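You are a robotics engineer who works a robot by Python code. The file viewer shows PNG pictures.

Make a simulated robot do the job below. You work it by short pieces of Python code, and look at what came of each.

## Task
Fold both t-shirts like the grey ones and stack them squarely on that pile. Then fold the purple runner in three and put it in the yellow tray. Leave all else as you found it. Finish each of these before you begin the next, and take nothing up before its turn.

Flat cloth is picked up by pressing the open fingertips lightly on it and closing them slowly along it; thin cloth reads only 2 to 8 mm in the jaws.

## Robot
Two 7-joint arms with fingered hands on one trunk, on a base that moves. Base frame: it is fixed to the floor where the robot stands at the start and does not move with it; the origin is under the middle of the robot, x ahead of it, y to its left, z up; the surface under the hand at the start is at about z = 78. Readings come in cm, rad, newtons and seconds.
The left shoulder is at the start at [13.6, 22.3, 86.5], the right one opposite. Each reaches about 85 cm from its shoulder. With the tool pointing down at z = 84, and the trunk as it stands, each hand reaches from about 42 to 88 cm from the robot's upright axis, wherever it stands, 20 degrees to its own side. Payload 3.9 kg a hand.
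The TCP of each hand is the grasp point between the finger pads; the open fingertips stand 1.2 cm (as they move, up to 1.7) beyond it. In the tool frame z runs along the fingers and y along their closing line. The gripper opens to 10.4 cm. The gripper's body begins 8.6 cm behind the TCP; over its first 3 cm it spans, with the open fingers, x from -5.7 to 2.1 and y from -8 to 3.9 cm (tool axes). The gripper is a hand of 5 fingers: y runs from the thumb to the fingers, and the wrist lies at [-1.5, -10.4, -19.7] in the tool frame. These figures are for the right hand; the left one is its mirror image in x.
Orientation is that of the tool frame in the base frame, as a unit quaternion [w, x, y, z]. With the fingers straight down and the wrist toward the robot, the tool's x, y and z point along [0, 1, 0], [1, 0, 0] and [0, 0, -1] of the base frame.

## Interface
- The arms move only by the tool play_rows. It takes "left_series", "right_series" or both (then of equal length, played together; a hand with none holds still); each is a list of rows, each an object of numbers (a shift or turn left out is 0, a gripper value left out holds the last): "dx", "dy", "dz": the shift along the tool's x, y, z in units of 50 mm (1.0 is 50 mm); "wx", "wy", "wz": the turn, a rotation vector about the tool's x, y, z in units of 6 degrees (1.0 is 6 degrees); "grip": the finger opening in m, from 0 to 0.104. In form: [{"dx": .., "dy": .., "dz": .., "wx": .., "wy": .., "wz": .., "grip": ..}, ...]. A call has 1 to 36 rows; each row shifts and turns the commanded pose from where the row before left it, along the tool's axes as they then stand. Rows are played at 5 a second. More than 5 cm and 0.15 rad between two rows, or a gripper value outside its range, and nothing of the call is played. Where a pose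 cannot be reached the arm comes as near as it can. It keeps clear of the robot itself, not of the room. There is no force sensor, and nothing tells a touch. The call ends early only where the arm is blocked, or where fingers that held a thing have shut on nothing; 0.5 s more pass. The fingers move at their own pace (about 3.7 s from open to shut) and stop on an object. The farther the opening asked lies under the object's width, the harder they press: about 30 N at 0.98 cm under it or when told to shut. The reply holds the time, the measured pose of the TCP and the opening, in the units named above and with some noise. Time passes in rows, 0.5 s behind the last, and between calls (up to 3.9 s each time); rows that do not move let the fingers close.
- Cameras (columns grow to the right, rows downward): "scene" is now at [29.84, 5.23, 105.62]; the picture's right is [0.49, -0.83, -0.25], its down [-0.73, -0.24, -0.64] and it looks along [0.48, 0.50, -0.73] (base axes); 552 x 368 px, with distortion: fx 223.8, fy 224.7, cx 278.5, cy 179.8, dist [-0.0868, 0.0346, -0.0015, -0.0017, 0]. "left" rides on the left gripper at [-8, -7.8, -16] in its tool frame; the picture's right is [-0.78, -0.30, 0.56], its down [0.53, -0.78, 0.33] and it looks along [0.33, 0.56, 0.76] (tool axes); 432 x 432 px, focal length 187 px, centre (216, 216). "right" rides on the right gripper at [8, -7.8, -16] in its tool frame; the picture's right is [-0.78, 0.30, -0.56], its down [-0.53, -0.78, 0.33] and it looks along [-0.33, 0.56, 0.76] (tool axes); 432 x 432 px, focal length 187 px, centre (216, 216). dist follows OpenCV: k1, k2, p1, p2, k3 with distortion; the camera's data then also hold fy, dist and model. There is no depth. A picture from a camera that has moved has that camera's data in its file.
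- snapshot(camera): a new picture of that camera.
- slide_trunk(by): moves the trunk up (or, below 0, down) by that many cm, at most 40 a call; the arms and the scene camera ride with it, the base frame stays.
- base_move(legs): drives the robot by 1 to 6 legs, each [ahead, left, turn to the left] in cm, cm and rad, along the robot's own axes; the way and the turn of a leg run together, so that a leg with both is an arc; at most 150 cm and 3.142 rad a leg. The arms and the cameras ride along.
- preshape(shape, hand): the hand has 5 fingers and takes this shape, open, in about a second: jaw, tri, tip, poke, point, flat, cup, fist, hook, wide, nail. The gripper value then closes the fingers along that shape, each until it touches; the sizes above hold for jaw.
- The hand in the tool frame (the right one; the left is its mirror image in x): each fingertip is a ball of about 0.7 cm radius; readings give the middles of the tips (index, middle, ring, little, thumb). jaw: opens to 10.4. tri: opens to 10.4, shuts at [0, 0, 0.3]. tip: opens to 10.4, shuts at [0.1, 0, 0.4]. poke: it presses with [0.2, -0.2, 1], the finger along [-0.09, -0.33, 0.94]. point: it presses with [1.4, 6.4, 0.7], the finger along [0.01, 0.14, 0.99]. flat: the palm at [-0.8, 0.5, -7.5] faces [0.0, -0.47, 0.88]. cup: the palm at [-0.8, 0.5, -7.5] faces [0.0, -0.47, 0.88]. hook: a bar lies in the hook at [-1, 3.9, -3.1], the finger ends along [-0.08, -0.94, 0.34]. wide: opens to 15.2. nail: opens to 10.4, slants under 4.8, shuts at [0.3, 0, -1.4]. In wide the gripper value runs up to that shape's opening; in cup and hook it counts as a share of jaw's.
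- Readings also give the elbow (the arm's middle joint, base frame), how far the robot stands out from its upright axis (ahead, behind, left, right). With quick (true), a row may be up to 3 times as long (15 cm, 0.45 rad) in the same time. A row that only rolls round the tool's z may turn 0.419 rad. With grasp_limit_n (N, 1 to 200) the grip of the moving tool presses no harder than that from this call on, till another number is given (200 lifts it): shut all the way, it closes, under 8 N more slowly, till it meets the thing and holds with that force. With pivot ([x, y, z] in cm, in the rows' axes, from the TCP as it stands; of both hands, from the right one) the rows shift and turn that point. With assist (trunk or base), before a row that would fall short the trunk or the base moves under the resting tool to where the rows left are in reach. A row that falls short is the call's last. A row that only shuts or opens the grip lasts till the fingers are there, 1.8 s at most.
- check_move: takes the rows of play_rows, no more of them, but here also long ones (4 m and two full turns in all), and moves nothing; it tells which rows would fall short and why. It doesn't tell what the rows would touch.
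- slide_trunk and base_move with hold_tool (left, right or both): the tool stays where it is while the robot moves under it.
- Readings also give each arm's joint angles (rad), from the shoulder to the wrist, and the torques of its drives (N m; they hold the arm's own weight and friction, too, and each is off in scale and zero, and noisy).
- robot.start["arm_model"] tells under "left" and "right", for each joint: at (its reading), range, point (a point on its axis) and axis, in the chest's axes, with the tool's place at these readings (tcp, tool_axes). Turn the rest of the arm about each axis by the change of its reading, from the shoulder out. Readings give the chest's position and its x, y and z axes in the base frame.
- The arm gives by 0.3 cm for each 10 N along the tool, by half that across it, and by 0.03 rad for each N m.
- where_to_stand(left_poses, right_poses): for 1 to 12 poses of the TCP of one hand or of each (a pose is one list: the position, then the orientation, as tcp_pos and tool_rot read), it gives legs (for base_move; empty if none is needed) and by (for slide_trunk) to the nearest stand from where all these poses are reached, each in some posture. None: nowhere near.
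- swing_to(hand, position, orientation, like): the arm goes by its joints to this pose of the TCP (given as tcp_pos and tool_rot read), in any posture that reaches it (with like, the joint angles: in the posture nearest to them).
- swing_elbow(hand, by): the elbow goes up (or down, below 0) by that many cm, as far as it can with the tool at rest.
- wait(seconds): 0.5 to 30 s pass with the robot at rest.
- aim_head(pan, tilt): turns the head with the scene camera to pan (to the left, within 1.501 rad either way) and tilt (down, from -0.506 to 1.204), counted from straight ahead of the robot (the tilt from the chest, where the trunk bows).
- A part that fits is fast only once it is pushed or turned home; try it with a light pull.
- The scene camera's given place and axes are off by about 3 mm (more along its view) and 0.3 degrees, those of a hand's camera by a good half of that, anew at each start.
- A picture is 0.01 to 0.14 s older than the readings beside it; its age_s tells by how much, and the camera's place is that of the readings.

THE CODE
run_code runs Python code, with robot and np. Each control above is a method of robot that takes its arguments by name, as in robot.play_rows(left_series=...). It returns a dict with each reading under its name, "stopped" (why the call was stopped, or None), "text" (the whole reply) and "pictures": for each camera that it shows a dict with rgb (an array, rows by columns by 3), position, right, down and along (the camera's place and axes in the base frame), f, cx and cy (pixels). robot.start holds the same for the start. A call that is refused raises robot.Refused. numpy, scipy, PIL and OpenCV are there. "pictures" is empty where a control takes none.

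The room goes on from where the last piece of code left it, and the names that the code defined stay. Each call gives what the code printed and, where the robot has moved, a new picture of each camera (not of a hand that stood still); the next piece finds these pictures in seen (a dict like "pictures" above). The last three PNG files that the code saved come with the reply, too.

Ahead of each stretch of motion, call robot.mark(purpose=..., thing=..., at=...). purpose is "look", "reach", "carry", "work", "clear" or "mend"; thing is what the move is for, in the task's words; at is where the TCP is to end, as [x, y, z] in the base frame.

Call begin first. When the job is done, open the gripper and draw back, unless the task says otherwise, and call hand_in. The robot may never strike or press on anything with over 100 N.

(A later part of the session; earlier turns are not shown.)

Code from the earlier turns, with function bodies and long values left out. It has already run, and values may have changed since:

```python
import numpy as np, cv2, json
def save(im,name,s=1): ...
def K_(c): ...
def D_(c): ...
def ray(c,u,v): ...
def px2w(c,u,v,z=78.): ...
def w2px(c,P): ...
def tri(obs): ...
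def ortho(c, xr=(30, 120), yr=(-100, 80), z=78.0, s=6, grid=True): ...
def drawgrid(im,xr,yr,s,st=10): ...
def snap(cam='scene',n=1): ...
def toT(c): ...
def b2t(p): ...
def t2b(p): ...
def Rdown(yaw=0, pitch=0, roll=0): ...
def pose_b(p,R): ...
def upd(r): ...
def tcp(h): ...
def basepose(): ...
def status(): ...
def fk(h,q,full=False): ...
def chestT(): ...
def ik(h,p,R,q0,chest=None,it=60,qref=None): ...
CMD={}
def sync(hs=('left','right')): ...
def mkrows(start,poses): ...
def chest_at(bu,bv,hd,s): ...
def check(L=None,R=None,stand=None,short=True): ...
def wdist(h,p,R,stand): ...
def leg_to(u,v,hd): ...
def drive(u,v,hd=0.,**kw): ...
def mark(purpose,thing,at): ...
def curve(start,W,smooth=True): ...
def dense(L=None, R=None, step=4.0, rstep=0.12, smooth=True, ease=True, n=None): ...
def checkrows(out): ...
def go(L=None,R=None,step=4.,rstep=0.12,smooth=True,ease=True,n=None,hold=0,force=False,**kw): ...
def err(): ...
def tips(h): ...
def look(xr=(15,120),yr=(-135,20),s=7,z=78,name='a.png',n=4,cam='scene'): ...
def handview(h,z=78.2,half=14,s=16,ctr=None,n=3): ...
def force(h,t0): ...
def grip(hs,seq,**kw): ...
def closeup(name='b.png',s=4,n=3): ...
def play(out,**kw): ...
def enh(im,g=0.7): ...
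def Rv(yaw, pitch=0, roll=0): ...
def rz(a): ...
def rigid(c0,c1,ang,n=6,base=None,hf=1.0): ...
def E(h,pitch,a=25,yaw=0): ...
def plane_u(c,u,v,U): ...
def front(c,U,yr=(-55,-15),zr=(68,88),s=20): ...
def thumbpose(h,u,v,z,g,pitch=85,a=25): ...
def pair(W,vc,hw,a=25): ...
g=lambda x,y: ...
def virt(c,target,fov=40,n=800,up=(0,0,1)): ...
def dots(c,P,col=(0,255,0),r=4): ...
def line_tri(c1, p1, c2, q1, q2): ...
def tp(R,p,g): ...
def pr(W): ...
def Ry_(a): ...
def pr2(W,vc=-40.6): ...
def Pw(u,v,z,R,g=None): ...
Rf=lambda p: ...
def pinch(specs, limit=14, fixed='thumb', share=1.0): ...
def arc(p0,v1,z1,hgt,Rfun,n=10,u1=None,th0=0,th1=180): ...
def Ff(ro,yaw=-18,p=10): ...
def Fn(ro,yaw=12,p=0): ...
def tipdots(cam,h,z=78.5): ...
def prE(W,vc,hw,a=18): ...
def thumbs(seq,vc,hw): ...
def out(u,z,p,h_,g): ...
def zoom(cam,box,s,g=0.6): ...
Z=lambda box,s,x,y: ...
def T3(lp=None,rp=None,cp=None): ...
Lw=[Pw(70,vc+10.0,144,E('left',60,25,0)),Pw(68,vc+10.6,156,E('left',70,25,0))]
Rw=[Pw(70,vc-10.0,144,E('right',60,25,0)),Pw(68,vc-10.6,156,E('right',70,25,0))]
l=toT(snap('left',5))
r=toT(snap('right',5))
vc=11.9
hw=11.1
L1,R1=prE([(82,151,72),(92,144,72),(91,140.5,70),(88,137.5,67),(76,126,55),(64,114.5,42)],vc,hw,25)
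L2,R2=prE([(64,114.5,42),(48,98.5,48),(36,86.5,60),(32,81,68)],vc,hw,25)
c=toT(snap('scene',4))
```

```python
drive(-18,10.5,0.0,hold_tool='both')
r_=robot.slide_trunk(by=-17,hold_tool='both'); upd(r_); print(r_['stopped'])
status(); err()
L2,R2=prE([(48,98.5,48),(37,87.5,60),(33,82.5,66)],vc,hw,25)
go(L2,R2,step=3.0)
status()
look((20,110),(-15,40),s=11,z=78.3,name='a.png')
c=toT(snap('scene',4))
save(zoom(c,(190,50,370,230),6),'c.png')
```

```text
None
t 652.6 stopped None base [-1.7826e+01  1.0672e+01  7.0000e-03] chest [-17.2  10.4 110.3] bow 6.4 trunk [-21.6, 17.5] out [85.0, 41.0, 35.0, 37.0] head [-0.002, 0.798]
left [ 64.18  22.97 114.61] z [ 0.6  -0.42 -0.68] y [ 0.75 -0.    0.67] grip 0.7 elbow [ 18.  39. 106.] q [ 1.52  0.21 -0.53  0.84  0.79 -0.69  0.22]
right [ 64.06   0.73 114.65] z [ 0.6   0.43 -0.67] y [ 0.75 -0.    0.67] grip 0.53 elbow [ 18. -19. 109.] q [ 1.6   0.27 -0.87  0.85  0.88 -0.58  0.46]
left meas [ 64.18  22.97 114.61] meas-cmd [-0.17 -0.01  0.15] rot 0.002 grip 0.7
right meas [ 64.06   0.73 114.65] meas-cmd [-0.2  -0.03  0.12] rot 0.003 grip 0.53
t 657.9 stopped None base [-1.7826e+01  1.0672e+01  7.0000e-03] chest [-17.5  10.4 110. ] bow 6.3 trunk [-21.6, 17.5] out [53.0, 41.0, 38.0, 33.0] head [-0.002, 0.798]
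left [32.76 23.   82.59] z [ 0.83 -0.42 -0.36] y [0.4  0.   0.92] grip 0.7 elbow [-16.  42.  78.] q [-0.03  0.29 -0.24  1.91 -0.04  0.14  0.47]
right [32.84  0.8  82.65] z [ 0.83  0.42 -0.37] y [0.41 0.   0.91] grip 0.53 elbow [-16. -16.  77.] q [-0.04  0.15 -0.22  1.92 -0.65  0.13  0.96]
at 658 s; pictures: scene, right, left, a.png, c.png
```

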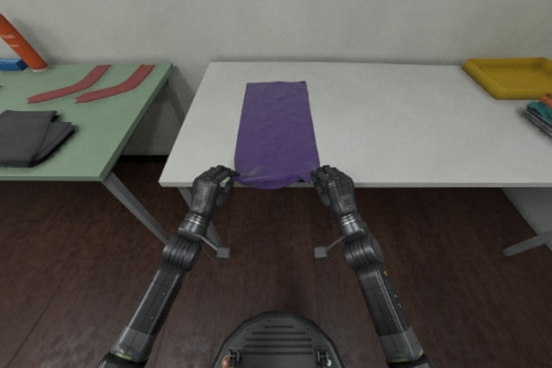

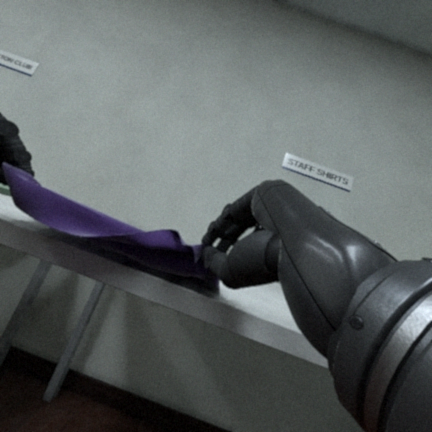

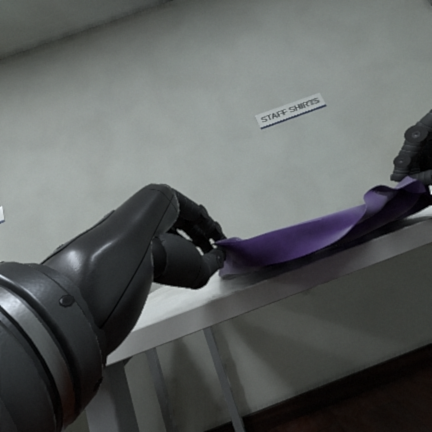

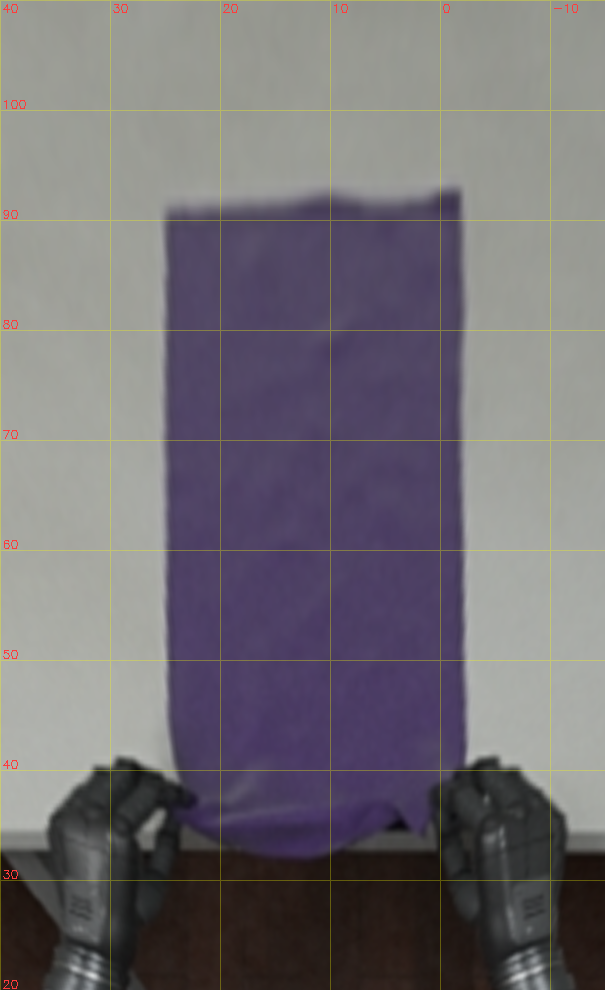

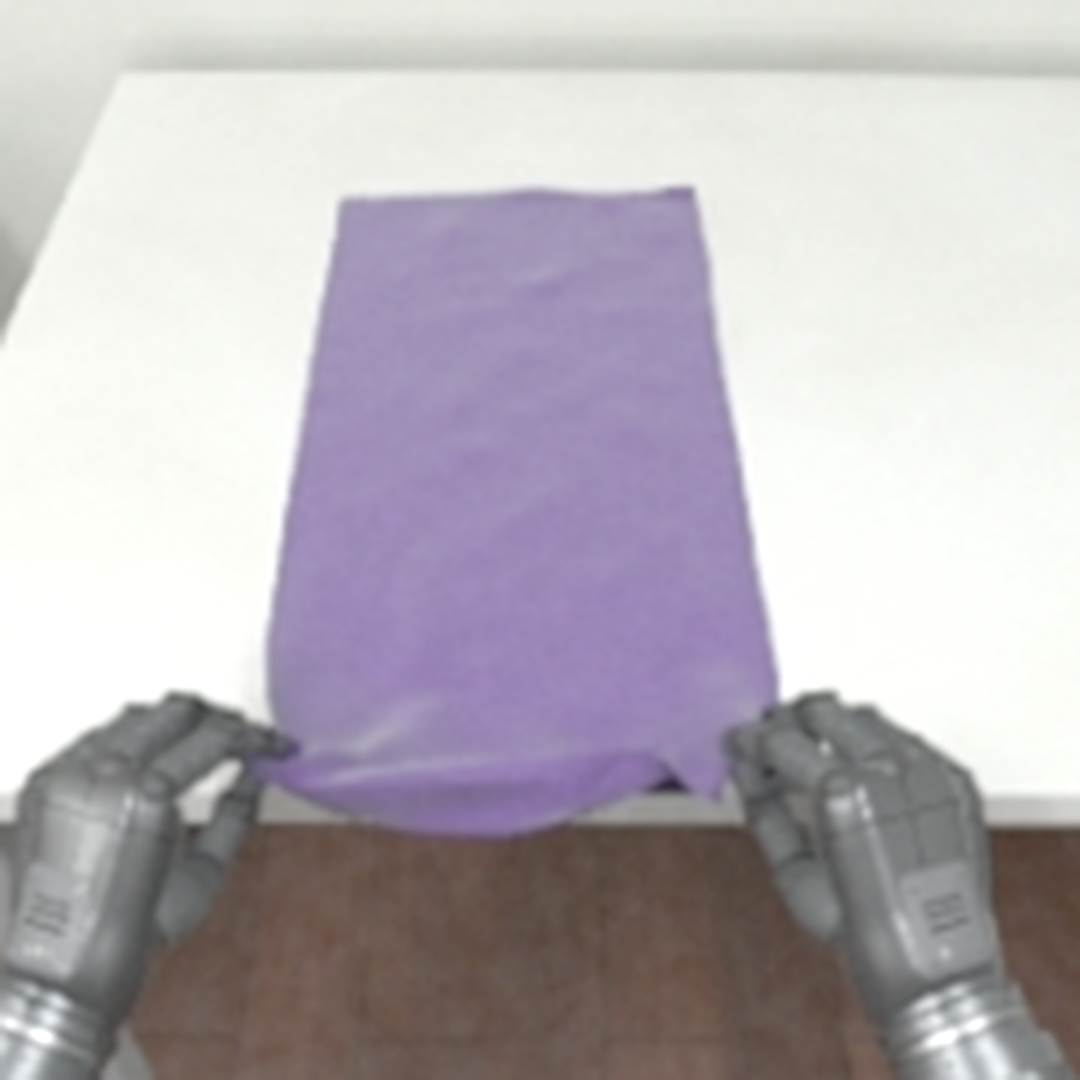

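```python
L2,R2=prE([(32.0,80.6,78)],vc,hw+0.1,25)
go(L2,R2,step=1.0)
RLe=CMD['left'][1].copy(); RRe=CMD['right'][1].copy()
pl=CMD['left'][0].copy(); pr_=CMD['right'][0].copy()
mark('reach','purple runner',(27,11.5,77))
gs=[1.2,1.8,2.4,3.0]
go([(pl-RLe[:,1]*(g-0.6)/2*0.6,RLe,g) for g in gs],[(pr_-RRe[:,1]*(g-0.6)/2*0.6,RRe,g) for g in gs],n=4,ease=False,smooth=False)
vc=11.5
Lw=[Pw(30.2,vc+14.3,79.3,E('left',80,25,0),4.2),Pw(26,vc+15,77,E('left',85,25,0),7.5)]
Rw=[Pw(30.2,vc-14.3,79.3,E('right',80,25,0),4.2),Pw(26,vc-15,77,E('right',85,25,0),7.5)]
go(Lw,Rw,step=1.3)
status()
c=toT(snap('scene',4)); r=toT(snap('right',4)); l=toT(snap('left',4))
a=np.array(front(r,33.3,(-8,30),(66,84),26)); b=np.array(front(l,33.3,(-8,30),(66,84),26))
save(enh(np.concatenate([a,b],0),0.55),'b.png')
look((20,110),(-15,40),s=11,z=78.3,name='a.png')
```

```text
t 663.5 stopped None base [-1.7822e+01  1.0681e+01  7.0000e-03] chest [-17.6  10.4 110. ] bow 6.3 trunk [-21.6, 17.5] out [46.0, 41.0, 36.0, 32.0] head [-0.002, 0.798]
left [25.69 26.52 77.03] z [ 0.9  -0.42 -0.08] y [0.09 0.   1.  ] grip 7.59 elbow [-21.  40.  78.] q [-0.17  0.24 -0.14  1.6  -0.09  0.88  0.37]
right [25.77 -3.48 77.09] z [ 0.9   0.42 -0.08] y [0.09 0.   1.  ] grip 7.31 elbow [-21. -16.  78.] q [-0.18  0.15 -0.11  1.61 -0.21  0.87  0.41]
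at 664 s; pictures: scene, right, left, b.png, a.png
```

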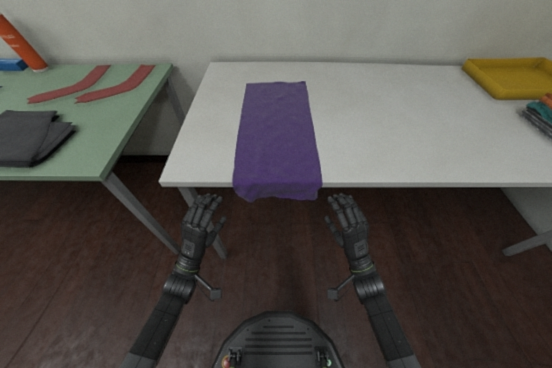

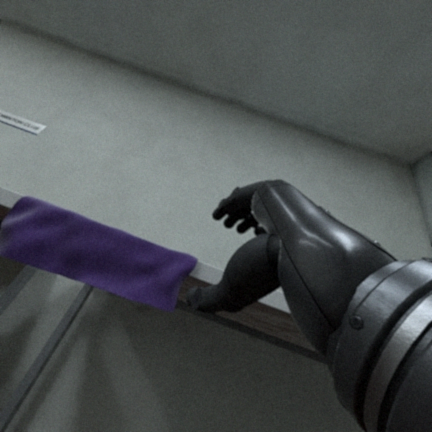

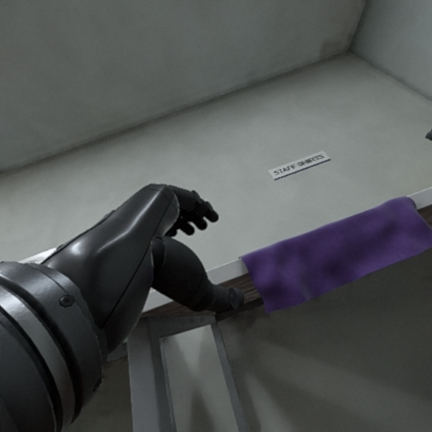

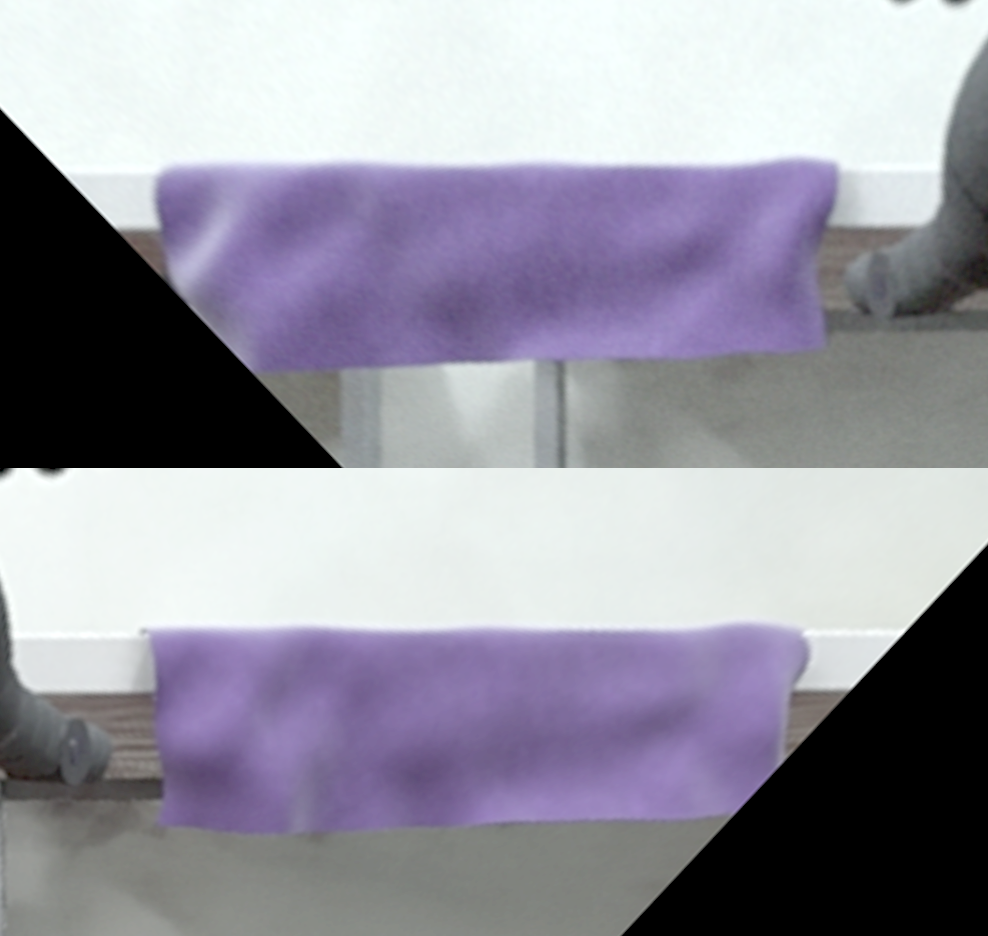

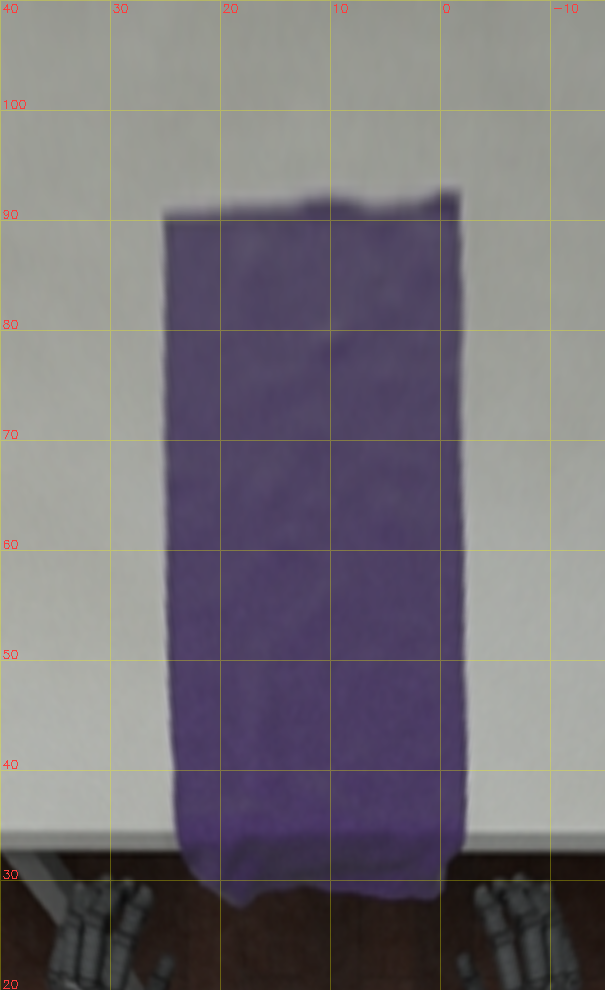

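```python
vL,vR=21.9,0.2
def th2(seq,dv=0):
    return ([thumbpose('left',u,vL+dv,z,g,p) for u,z,g,p in seq],[thumbpose('right',u,vR-dv,z,g,p) for u,z,g,p in seq])
La,Ra=th2([(27,68.6,10.4,100)],1.5); Lb,Rb=th2([(31,68.2,10.4,105),(35.3,68.3,10.4,105)])
seq=[(35.4,69.2,10,105),(35.3,70.2,9.5,105),(35.0,71.1,9,105),(34.3,71.7,8.5,105),(33.3,72.0,8,105),(32.3,72.2,7.5,105),(31.4,72.6,7,105),(30.6,73.0,6.5,105),(29.9,73.5,6,105),(29.3,74.1,5.5,105),(28.9,74.7,5,105),(28.6,75.2,4.5,105),(28.5,75.6,4,105)]
Ls,Rs=th2(seq)
print(check(La+Lb+Ls[::4],Ra+Rb+Rs[::4]))
go(La+Lb,Ra+Rb,step=2.2)
status(); err()
r=toT(snap('right',3)); l=toT(snap('left',3))
save(enh(np.concatenate([l['rgb'][140:380,130:432],r['rgb'][140:380,0:302]],1),0.6),'b.png',3)
```

```text
every row is in reach
t 666.4 stopped None base [-1.7822e+01  1.0681e+01  7.0000e-03] chest [-17.4  10.4 110.1] bow 6.3 trunk [-21.6, 17.5] out [54.0, 41.0, 31.0, 30.0] head [-0.002, 0.798]
left [33.31 22.01 74.02] z [ 0.88 -0.42  0.23] y [-0.26 -0.    0.97] grip 9.83 elbow [-4. 35. 78.] q [ 0.34  0.1  -0.31  0.77 -0.05  1.52  0.15]
right [33.38  0.16 74.06] z [0.88 0.42 0.24] y [-0.26  0.    0.97] grip 10.36 elbow [ -4. -14.  78.] q [ 0.34  0.07 -0.3   0.76 -0.07  1.52  0.13]
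left meas [33.31 22.01 74.02] meas-cmd [-0.22  0.   -0.02] rot 0.003 grip 9.83
right meas [33.38  0.16 74.06] meas-cmd [-0.15  0.06  0.02] rot 0.003 grip 10.36
at 666 s; pictures: scene, right, left, b.png
```

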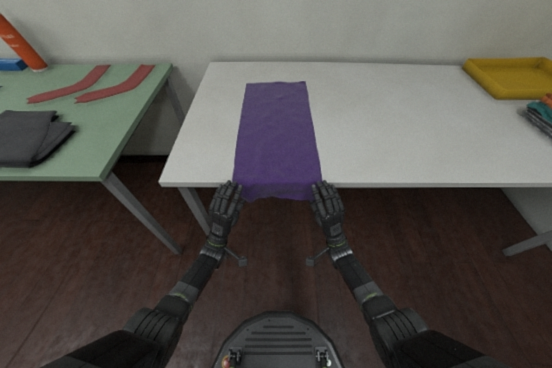

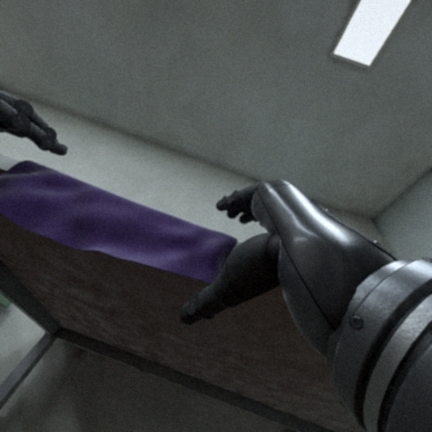

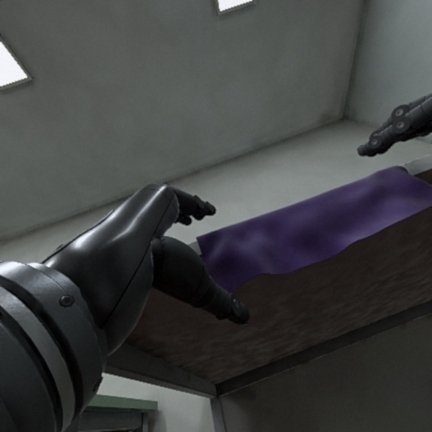

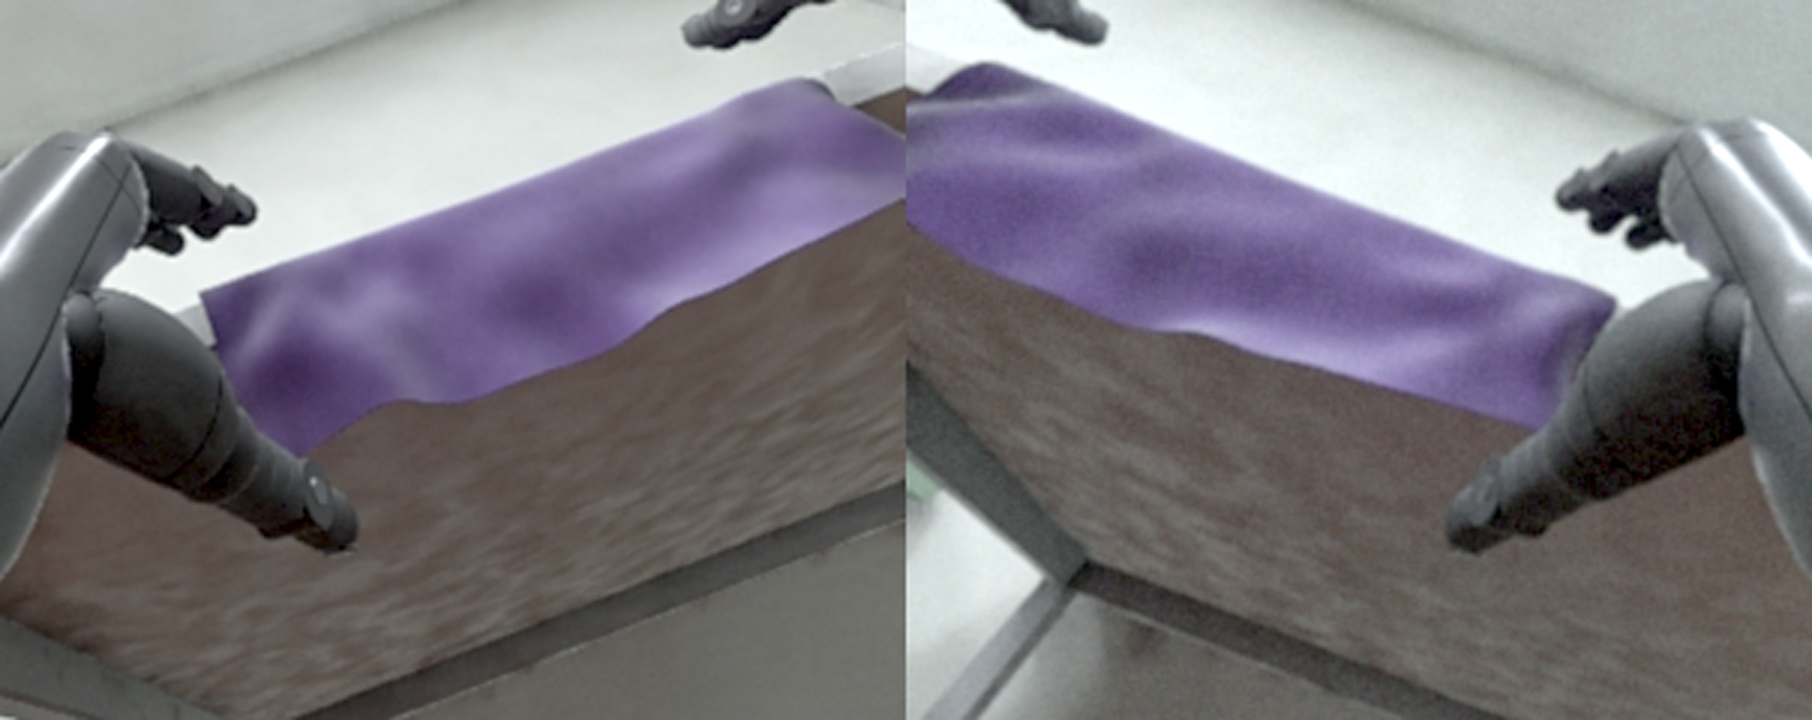

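```python
import inspect
status()
print(len(Ls)); print(Ls[0]); print(Ls[-1])
```

```text
t 666.4 stopped None base [-1.7822e+01  1.0681e+01  7.0000e-03] chest [-17.4  10.4 110.1] bow 6.3 trunk [-21.6, 17.5] out [54.0, 41.0, 31.0, 30.0] head [-0.002, 0.798]
left [33.31 22.01 74.02] z [ 0.88 -0.42  0.23] y [-0.26 -0.    0.97] grip 9.83 elbow [-4. 35. 78.] q [ 0.34  0.1  -0.31  0.77 -0.05  1.52  0.15]
right [33.38  0.16 74.06] z [0.88 0.42 0.24] y [-0.26  0.    0.97] grip 10.36 elbow [ -4. -14.  78.] q [ 0.34  0.07 -0.3   0.76 -0.07  1.52  0.13]
13
(array([33.67999301, 22.00565457, 74.74372736]), array([[ 0.40821789, -0.25881905,  0.8754261 ],
       [ 0.90630779,  0.        , -0.42261826],
       [ 0.10938165,  0.96592583,  0.23456972]]), 10)
(array([27.55645015, 22.00565457, 78.24594988]), array([[ 0.40821789, -0.25881905,  0.8754261 ],
       [ 0.90630779,  0.        , -0.42261826],
       [ 0.10938165,  0.96592583,  0.23456972]]), 4)
at 666 s; pictures: none, as the robot has not moved
```

```python
status()
cs=toT(snap('scene',4)); cl=toT(snap('left',3)); cr=toT(snap('right',3))
save(enh(cs['rgb']),'a.png',2); save(enh(cl['rgb']),'b.png',2); save(enh(cr['rgb']),'c.png',2)
for l in Ls: print(np.round(l[0],1), l[2], np.round(l[1][:,2],2))
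print(check(Ls,Rs))
```

```text
t 666.4 stopped None base [-1.7822e+01  1.0681e+01  7.0000e-03] chest [-17.4  10.4 110.1] bow 6.3 trunk [-21.6, 17.5] out [54.0, 41.0, 31.0, 30.0] head [-0.002, 0.798]
left [33.31 22.01 74.02] z [ 0.88 -0.42  0.23] y [-0.26 -0.    0.97] grip 9.83 elbow [-4. 35. 78.] q [ 0.34  0.1  -0.31  0.77 -0.05  1.52  0.15]
right [33.38  0.16 74.06] z [0.88 0.42 0.24] y [-0.26  0.    0.97] grip 10.36 elbow [ -4. -14.  78.] q [ 0.34  0.07 -0.3   0.76 -0.07  1.52  0.13]
[33.7 22.  74.7] 10 [ 0.88 -0.42  0.23]
[33.6 22.  75.5] 9.5 [ 0.88 -0.42  0.23]
[33.4 22.  76.2] 9 [ 0.88 -0.42  0.23]
[32.8 22.  76.5] 8.5 [ 0.88 -0.42  0.23]
[31.8 22.  76.6] 8 [ 0.88 -0.42  0.23]
[30.9 22.  76.5] 7.5 [ 0.88 -0.42  0.23]
[30.1 22.  76.7] 7 [ 0.88 -0.42  0.23]
[29.3 22.  76.9] 6.5 [ 0.88 -0.42  0.23]
[28.7 22.  77.1] 6 [ 0.88 -0.42  0.23]
[28.2 22.  77.5] 5.5 [ 0.88 -0.42  0.23]
[27.8 22.  77.8] 5 [ 0.88 -0.42  0.23]
[27.6 22.  78.1] 4.5 [ 0.88 -0.42  0.23]
[27.6 22.  78.2] 4 [ 0.88 -0.42  0.23]
every row is in reach
at 666 s; pictures: scene, a.png, b.png, c.png
```

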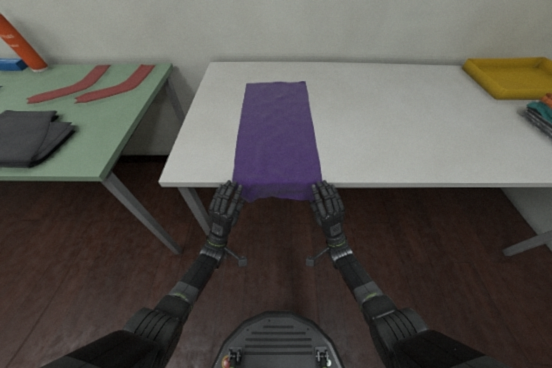

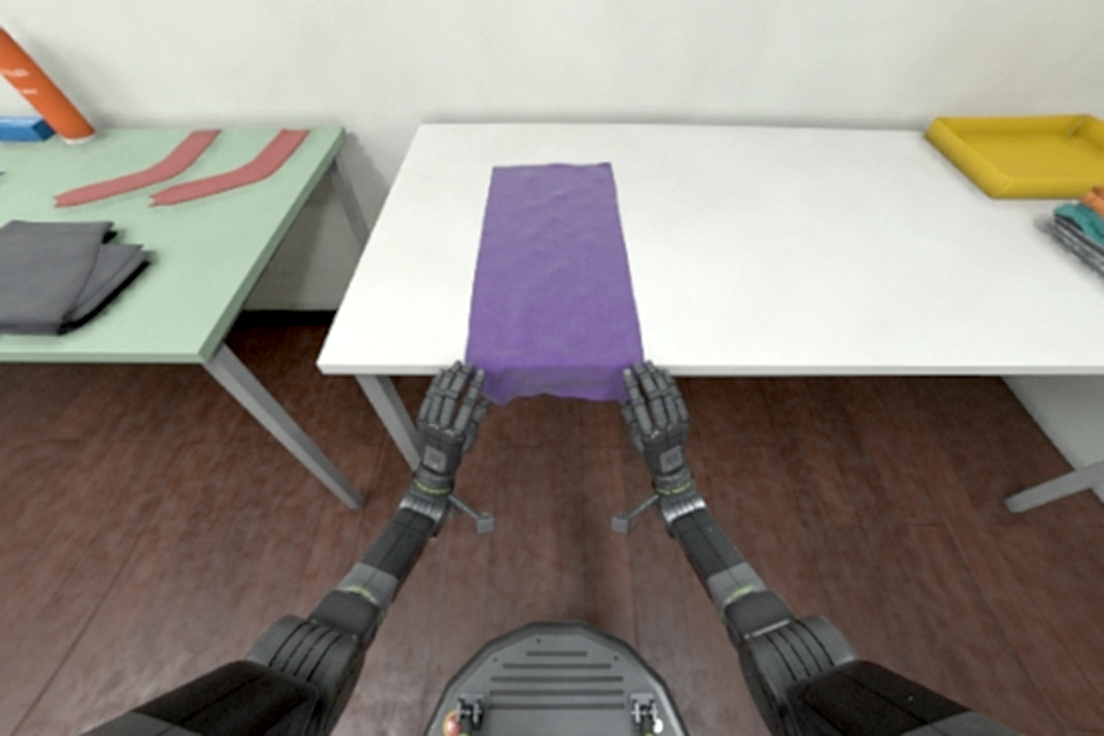

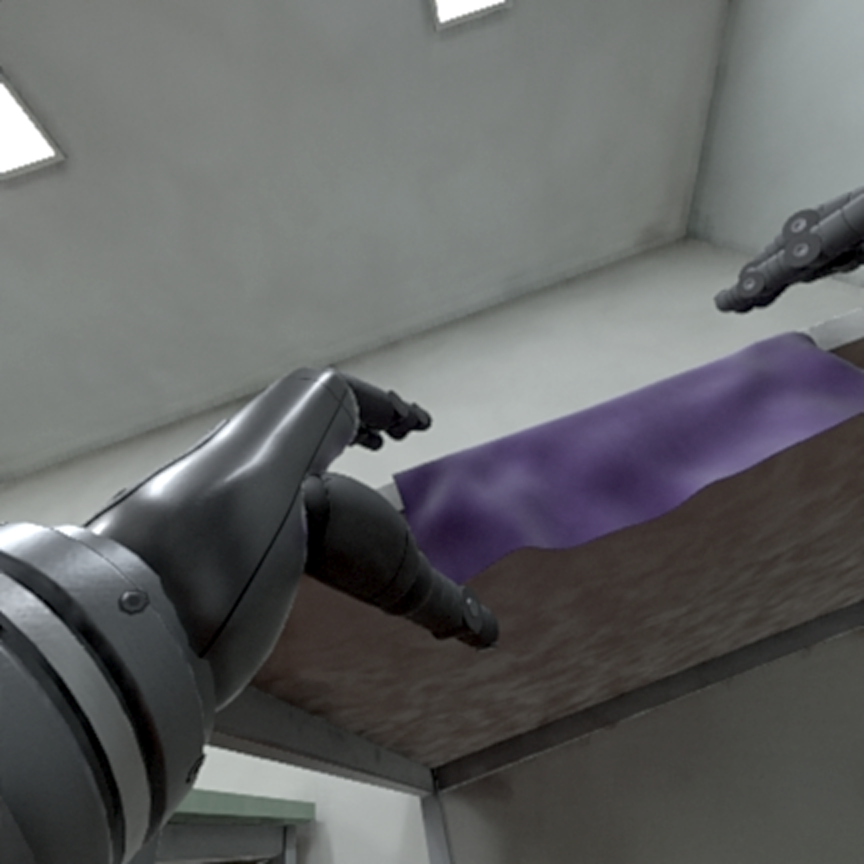

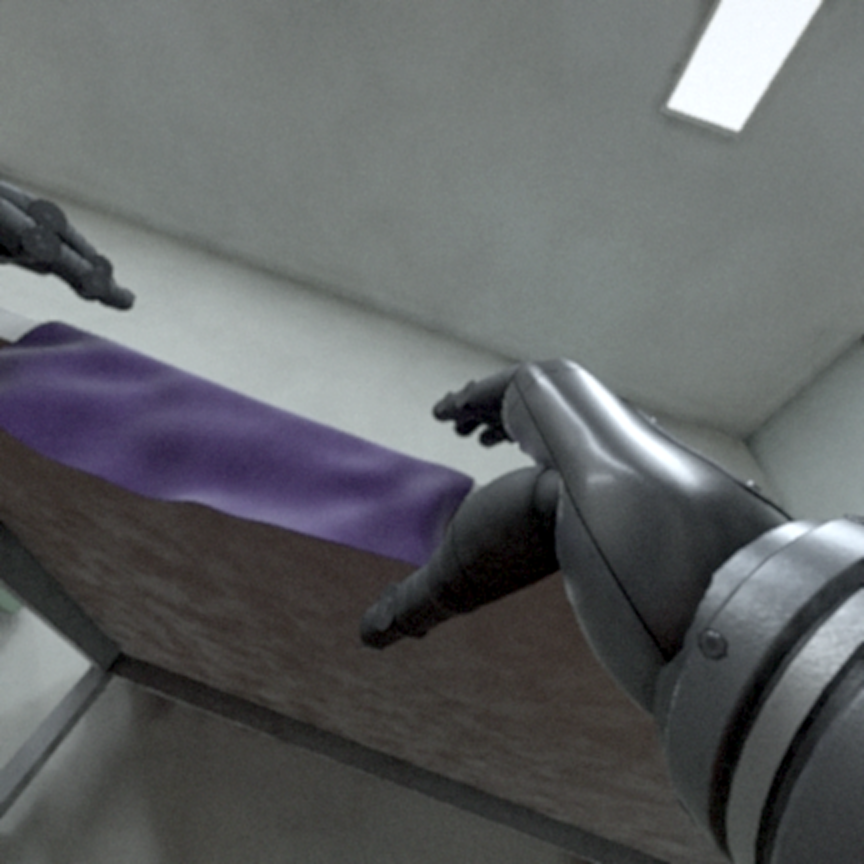

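```python
mark('reach','purple runner',(27.6,22,78.2))
go(Ls,Rs,n=13,ease=False,smooth=False)
status()
cs=toT(snap('scene',4)); cl=toT(snap('left',3)); cr=toT(snap('right',3))
save(zoom(cs,(180,130,380,260),5) if False else enh(cs['rgb'][130:260,180:380]),'a.png',5); save(enh(cl['rgb']),'b.png',2); save(enh(cr['rgb']),'c.png',2)
```

```text
t 670.3 stopped None base [-1.7826e+01  1.0672e+01  7.0000e-03] chest [-17.5  10.4 110.1] bow 6.3 trunk [-21.6, 17.5] out [47.0, 41.0, 35.0, 34.0] head [-0.002, 0.798]
left [27.22 21.97 78.29] z [ 0.88 -0.42  0.23] y [-0.26 -0.    0.97] grip 3.71 elbow [-13.  39.  77.] q [ 0.07  0.21 -0.35  1.27  0.02  1.3   0.09]
right [27.44  0.16 78.27] z [0.87 0.42 0.24] y [-0.26  0.    0.96] grip 3.88 elbow [-13. -17.  77.] q [ 0.08  0.17 -0.34  1.25 -0.01  1.3   0.08]
at 672 s; pictures: scene, right, left, a.png, b.png, c.png
```

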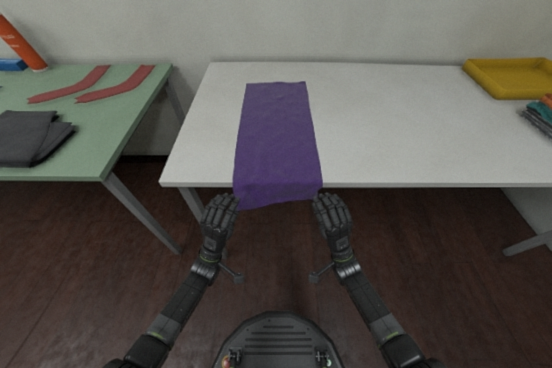

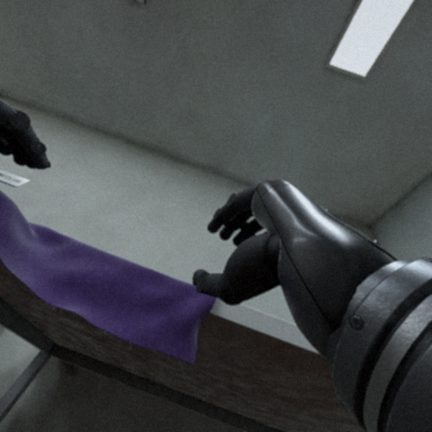

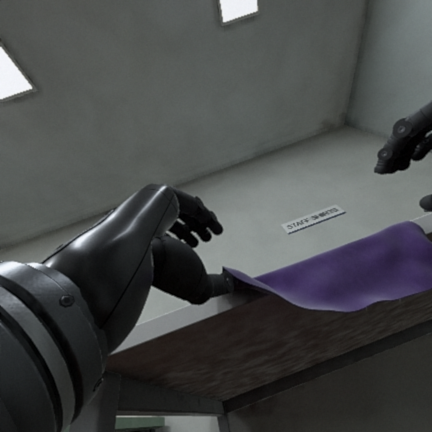

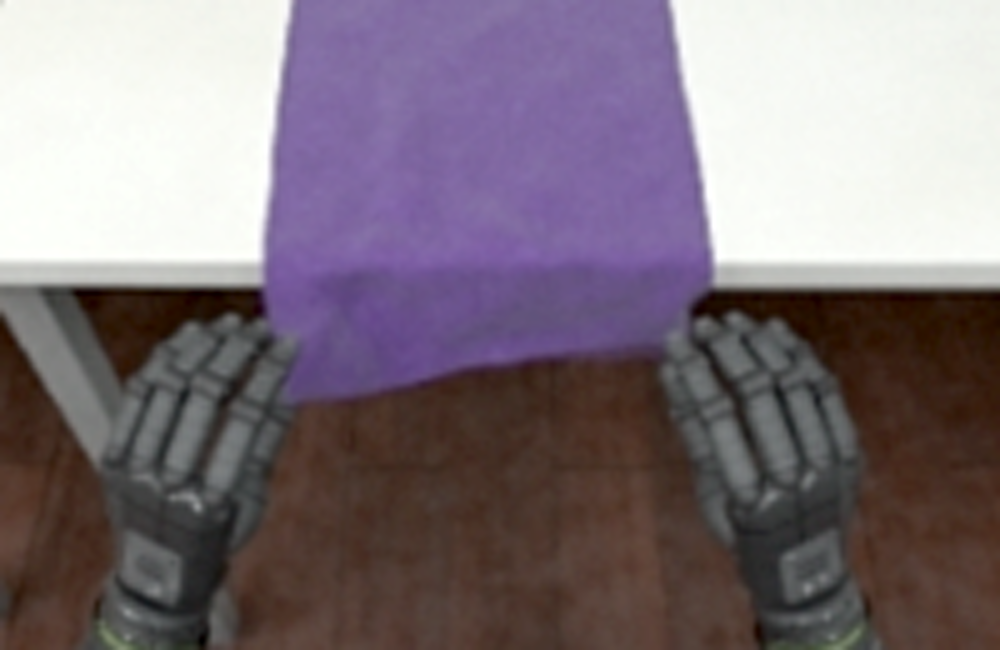

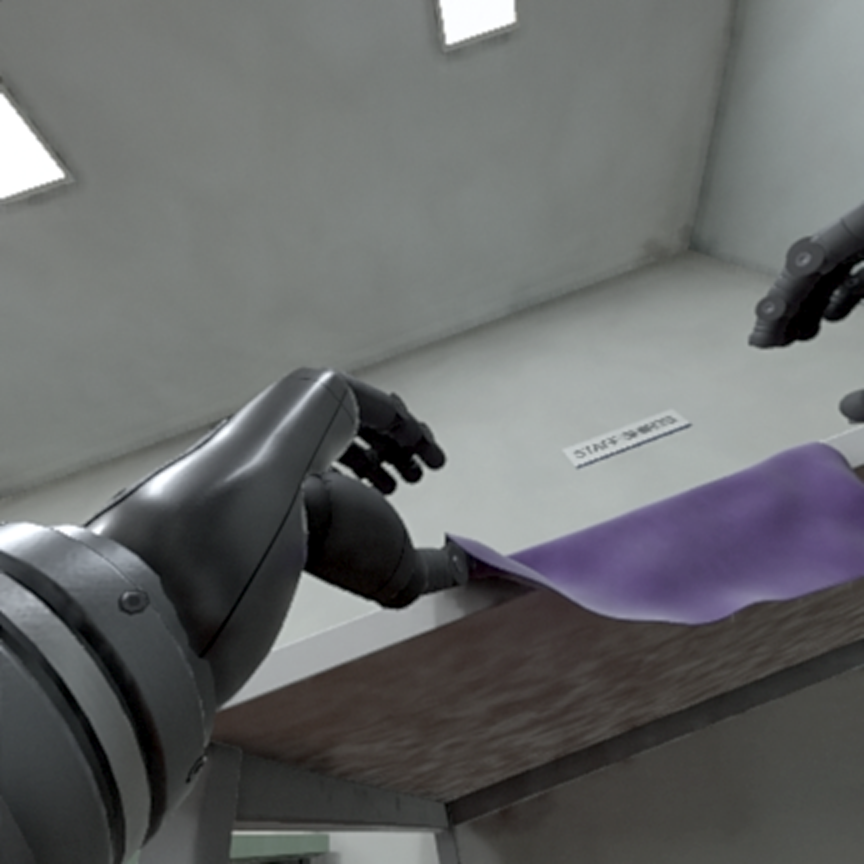

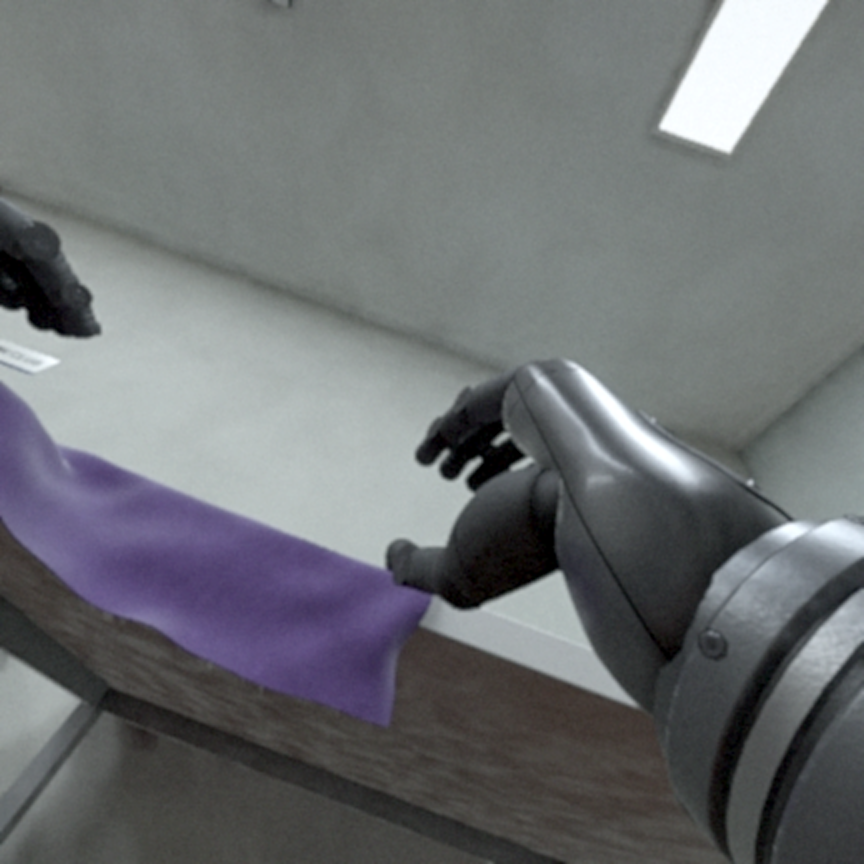

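```python
mark('reach','purple runner',(28.0,22,77))
L1,_=th2([(28.6,75.6,g,105) for g in (3.5,3,2.5,2,1.5)])
go(L1,None,n=5,ease=False,smooth=False,grasp_limit_n=12)
grip(('left',),[0,0],grasp_limit_n=12)
status()
cs=toT(snap('scene',4)); cl=toT(snap('left',3)); cr=toT(snap('right',3))
save(enh(cs['rgb'][130:260,180:380]),'a.png',5); save(enh(cl['rgb']),'b.png',2); save(enh(cr['rgb']),'c.png',2)
```

```text
t 677.6 stopped None base [-1.7822e+01  1.0681e+01  7.0000e-03] chest [-17.5  10.4 110.1] bow 6.3 trunk [-21.6, 17.5] out [48.0, 41.0, 35.0, 34.0] head [-0.002, 0.798]
left [27.66 22.03 77.09] z [ 0.88 -0.42  0.23] y [-0.26 -0.    0.97] grip 0.0 elbow [-12.  38.  77.] q [ 0.1   0.2  -0.35  1.19  0.01  1.34  0.09]
right [27.42  0.17 78.32] z [0.87 0.42 0.24] y [-0.26  0.    0.96] grip 3.88 elbow [-13. -17.  77.] q [ 0.08  0.17 -0.34  1.26 -0.01  1.3   0.08]
at 678 s; pictures: scene, left, a.png, b.png, c.png
```

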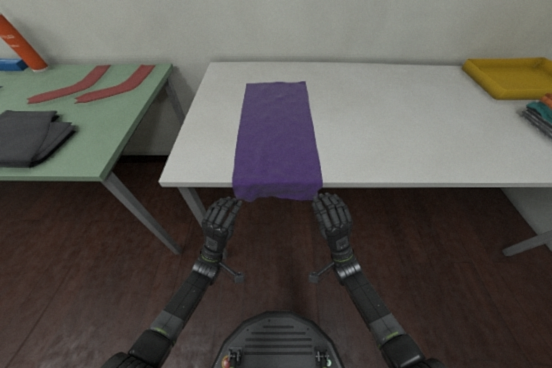

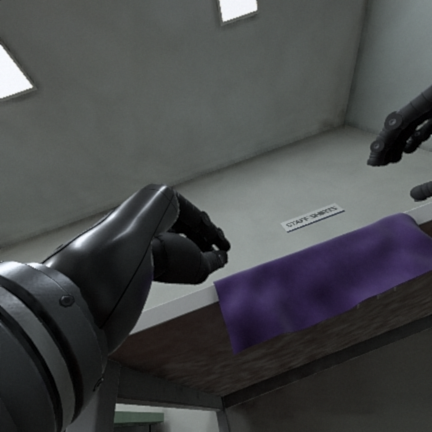

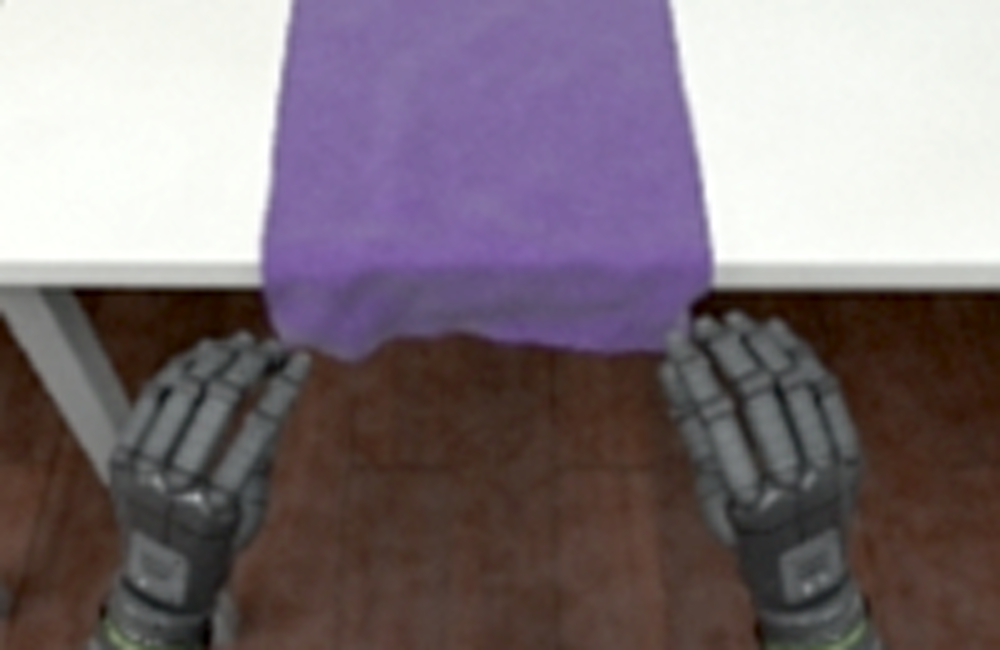

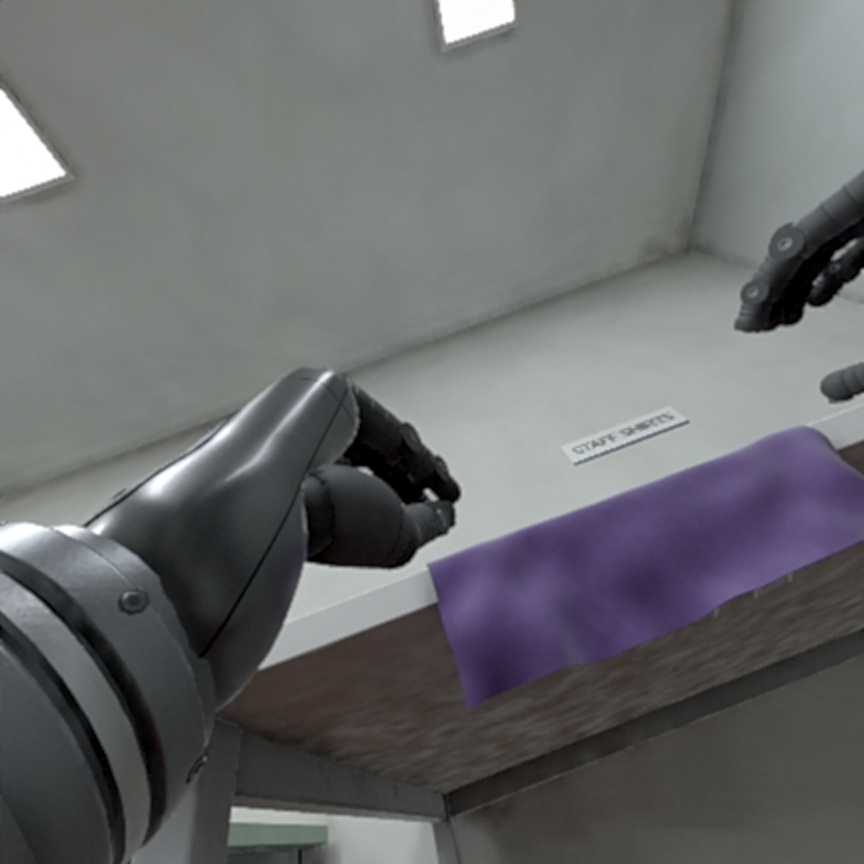

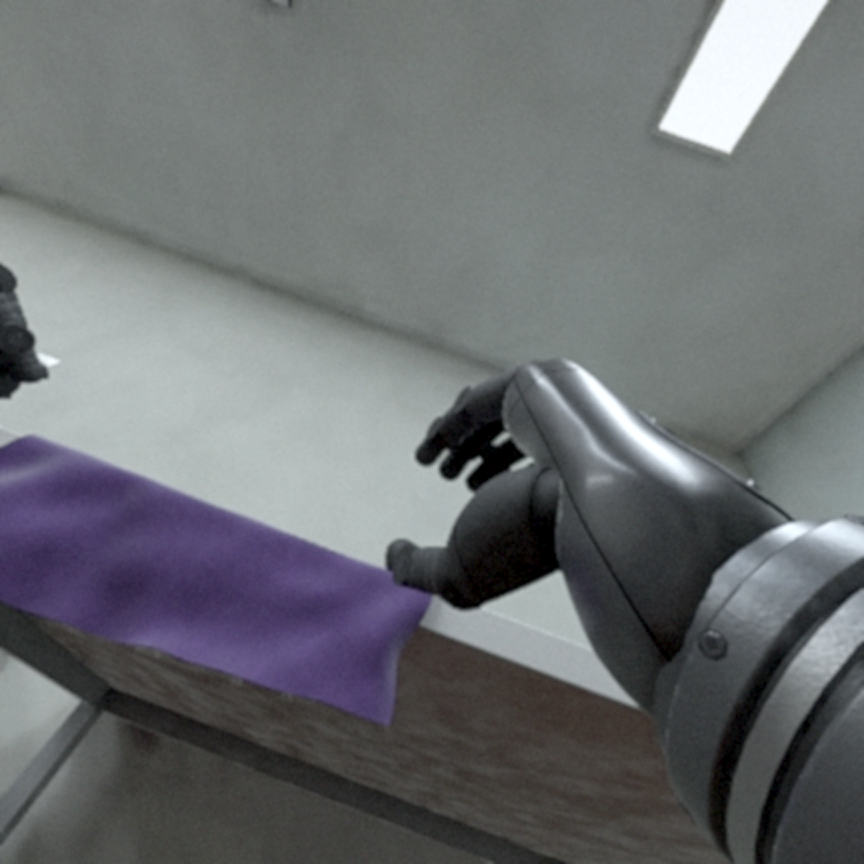

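```python
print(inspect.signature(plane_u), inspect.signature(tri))
for nm,c,pts in (('L',cl,[(430,566),(470,708),(560,664),(660,632),(800,427)]),('R',cr,[(432,597),(398,655),(388,724),(300,695),(150,650),(30,436)])):
    for x,y in pts:
        print(nm,(x,y),[np.round(plane_u(c,x/2-.25,y/2-.25,U),1) for U in (33,34)])
def sc(x,y): return (cs,180+x/5-.4,130+y/5-.4)
for x,y in [(266,270),(290,345),(350,360),(450,335),(610,352),(668,352),(712,275)]:
    print('S',(x,y),[np.round(plane_u(*sc(x,y),U),1) for U in (33,34)])
print(tips('left').round(1)); print(tips('right').round(1))
```

```text
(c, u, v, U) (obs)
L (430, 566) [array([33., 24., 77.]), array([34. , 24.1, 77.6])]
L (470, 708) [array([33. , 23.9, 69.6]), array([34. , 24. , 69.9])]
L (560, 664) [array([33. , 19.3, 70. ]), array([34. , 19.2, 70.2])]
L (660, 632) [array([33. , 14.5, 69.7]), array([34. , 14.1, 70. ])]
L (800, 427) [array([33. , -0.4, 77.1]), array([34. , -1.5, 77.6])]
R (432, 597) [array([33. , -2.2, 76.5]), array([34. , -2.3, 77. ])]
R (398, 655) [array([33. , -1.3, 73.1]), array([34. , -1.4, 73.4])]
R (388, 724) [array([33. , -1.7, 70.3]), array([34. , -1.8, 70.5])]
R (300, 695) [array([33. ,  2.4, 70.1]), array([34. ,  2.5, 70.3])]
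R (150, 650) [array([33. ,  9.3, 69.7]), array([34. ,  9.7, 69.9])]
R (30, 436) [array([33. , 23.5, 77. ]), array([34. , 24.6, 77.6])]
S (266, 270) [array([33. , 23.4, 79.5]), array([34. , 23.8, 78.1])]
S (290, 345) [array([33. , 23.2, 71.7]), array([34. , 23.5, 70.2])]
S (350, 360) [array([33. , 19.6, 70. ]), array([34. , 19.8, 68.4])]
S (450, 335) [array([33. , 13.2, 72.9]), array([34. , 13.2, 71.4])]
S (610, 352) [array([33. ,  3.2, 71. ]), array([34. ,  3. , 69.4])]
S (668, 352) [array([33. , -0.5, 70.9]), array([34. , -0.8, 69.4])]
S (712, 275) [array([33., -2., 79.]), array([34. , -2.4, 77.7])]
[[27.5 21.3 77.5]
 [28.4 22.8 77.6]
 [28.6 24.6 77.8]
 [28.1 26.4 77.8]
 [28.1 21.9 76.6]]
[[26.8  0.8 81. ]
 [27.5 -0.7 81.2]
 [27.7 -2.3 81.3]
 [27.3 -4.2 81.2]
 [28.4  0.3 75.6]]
at 678 s; pictures: none, as the robot has not moved
```

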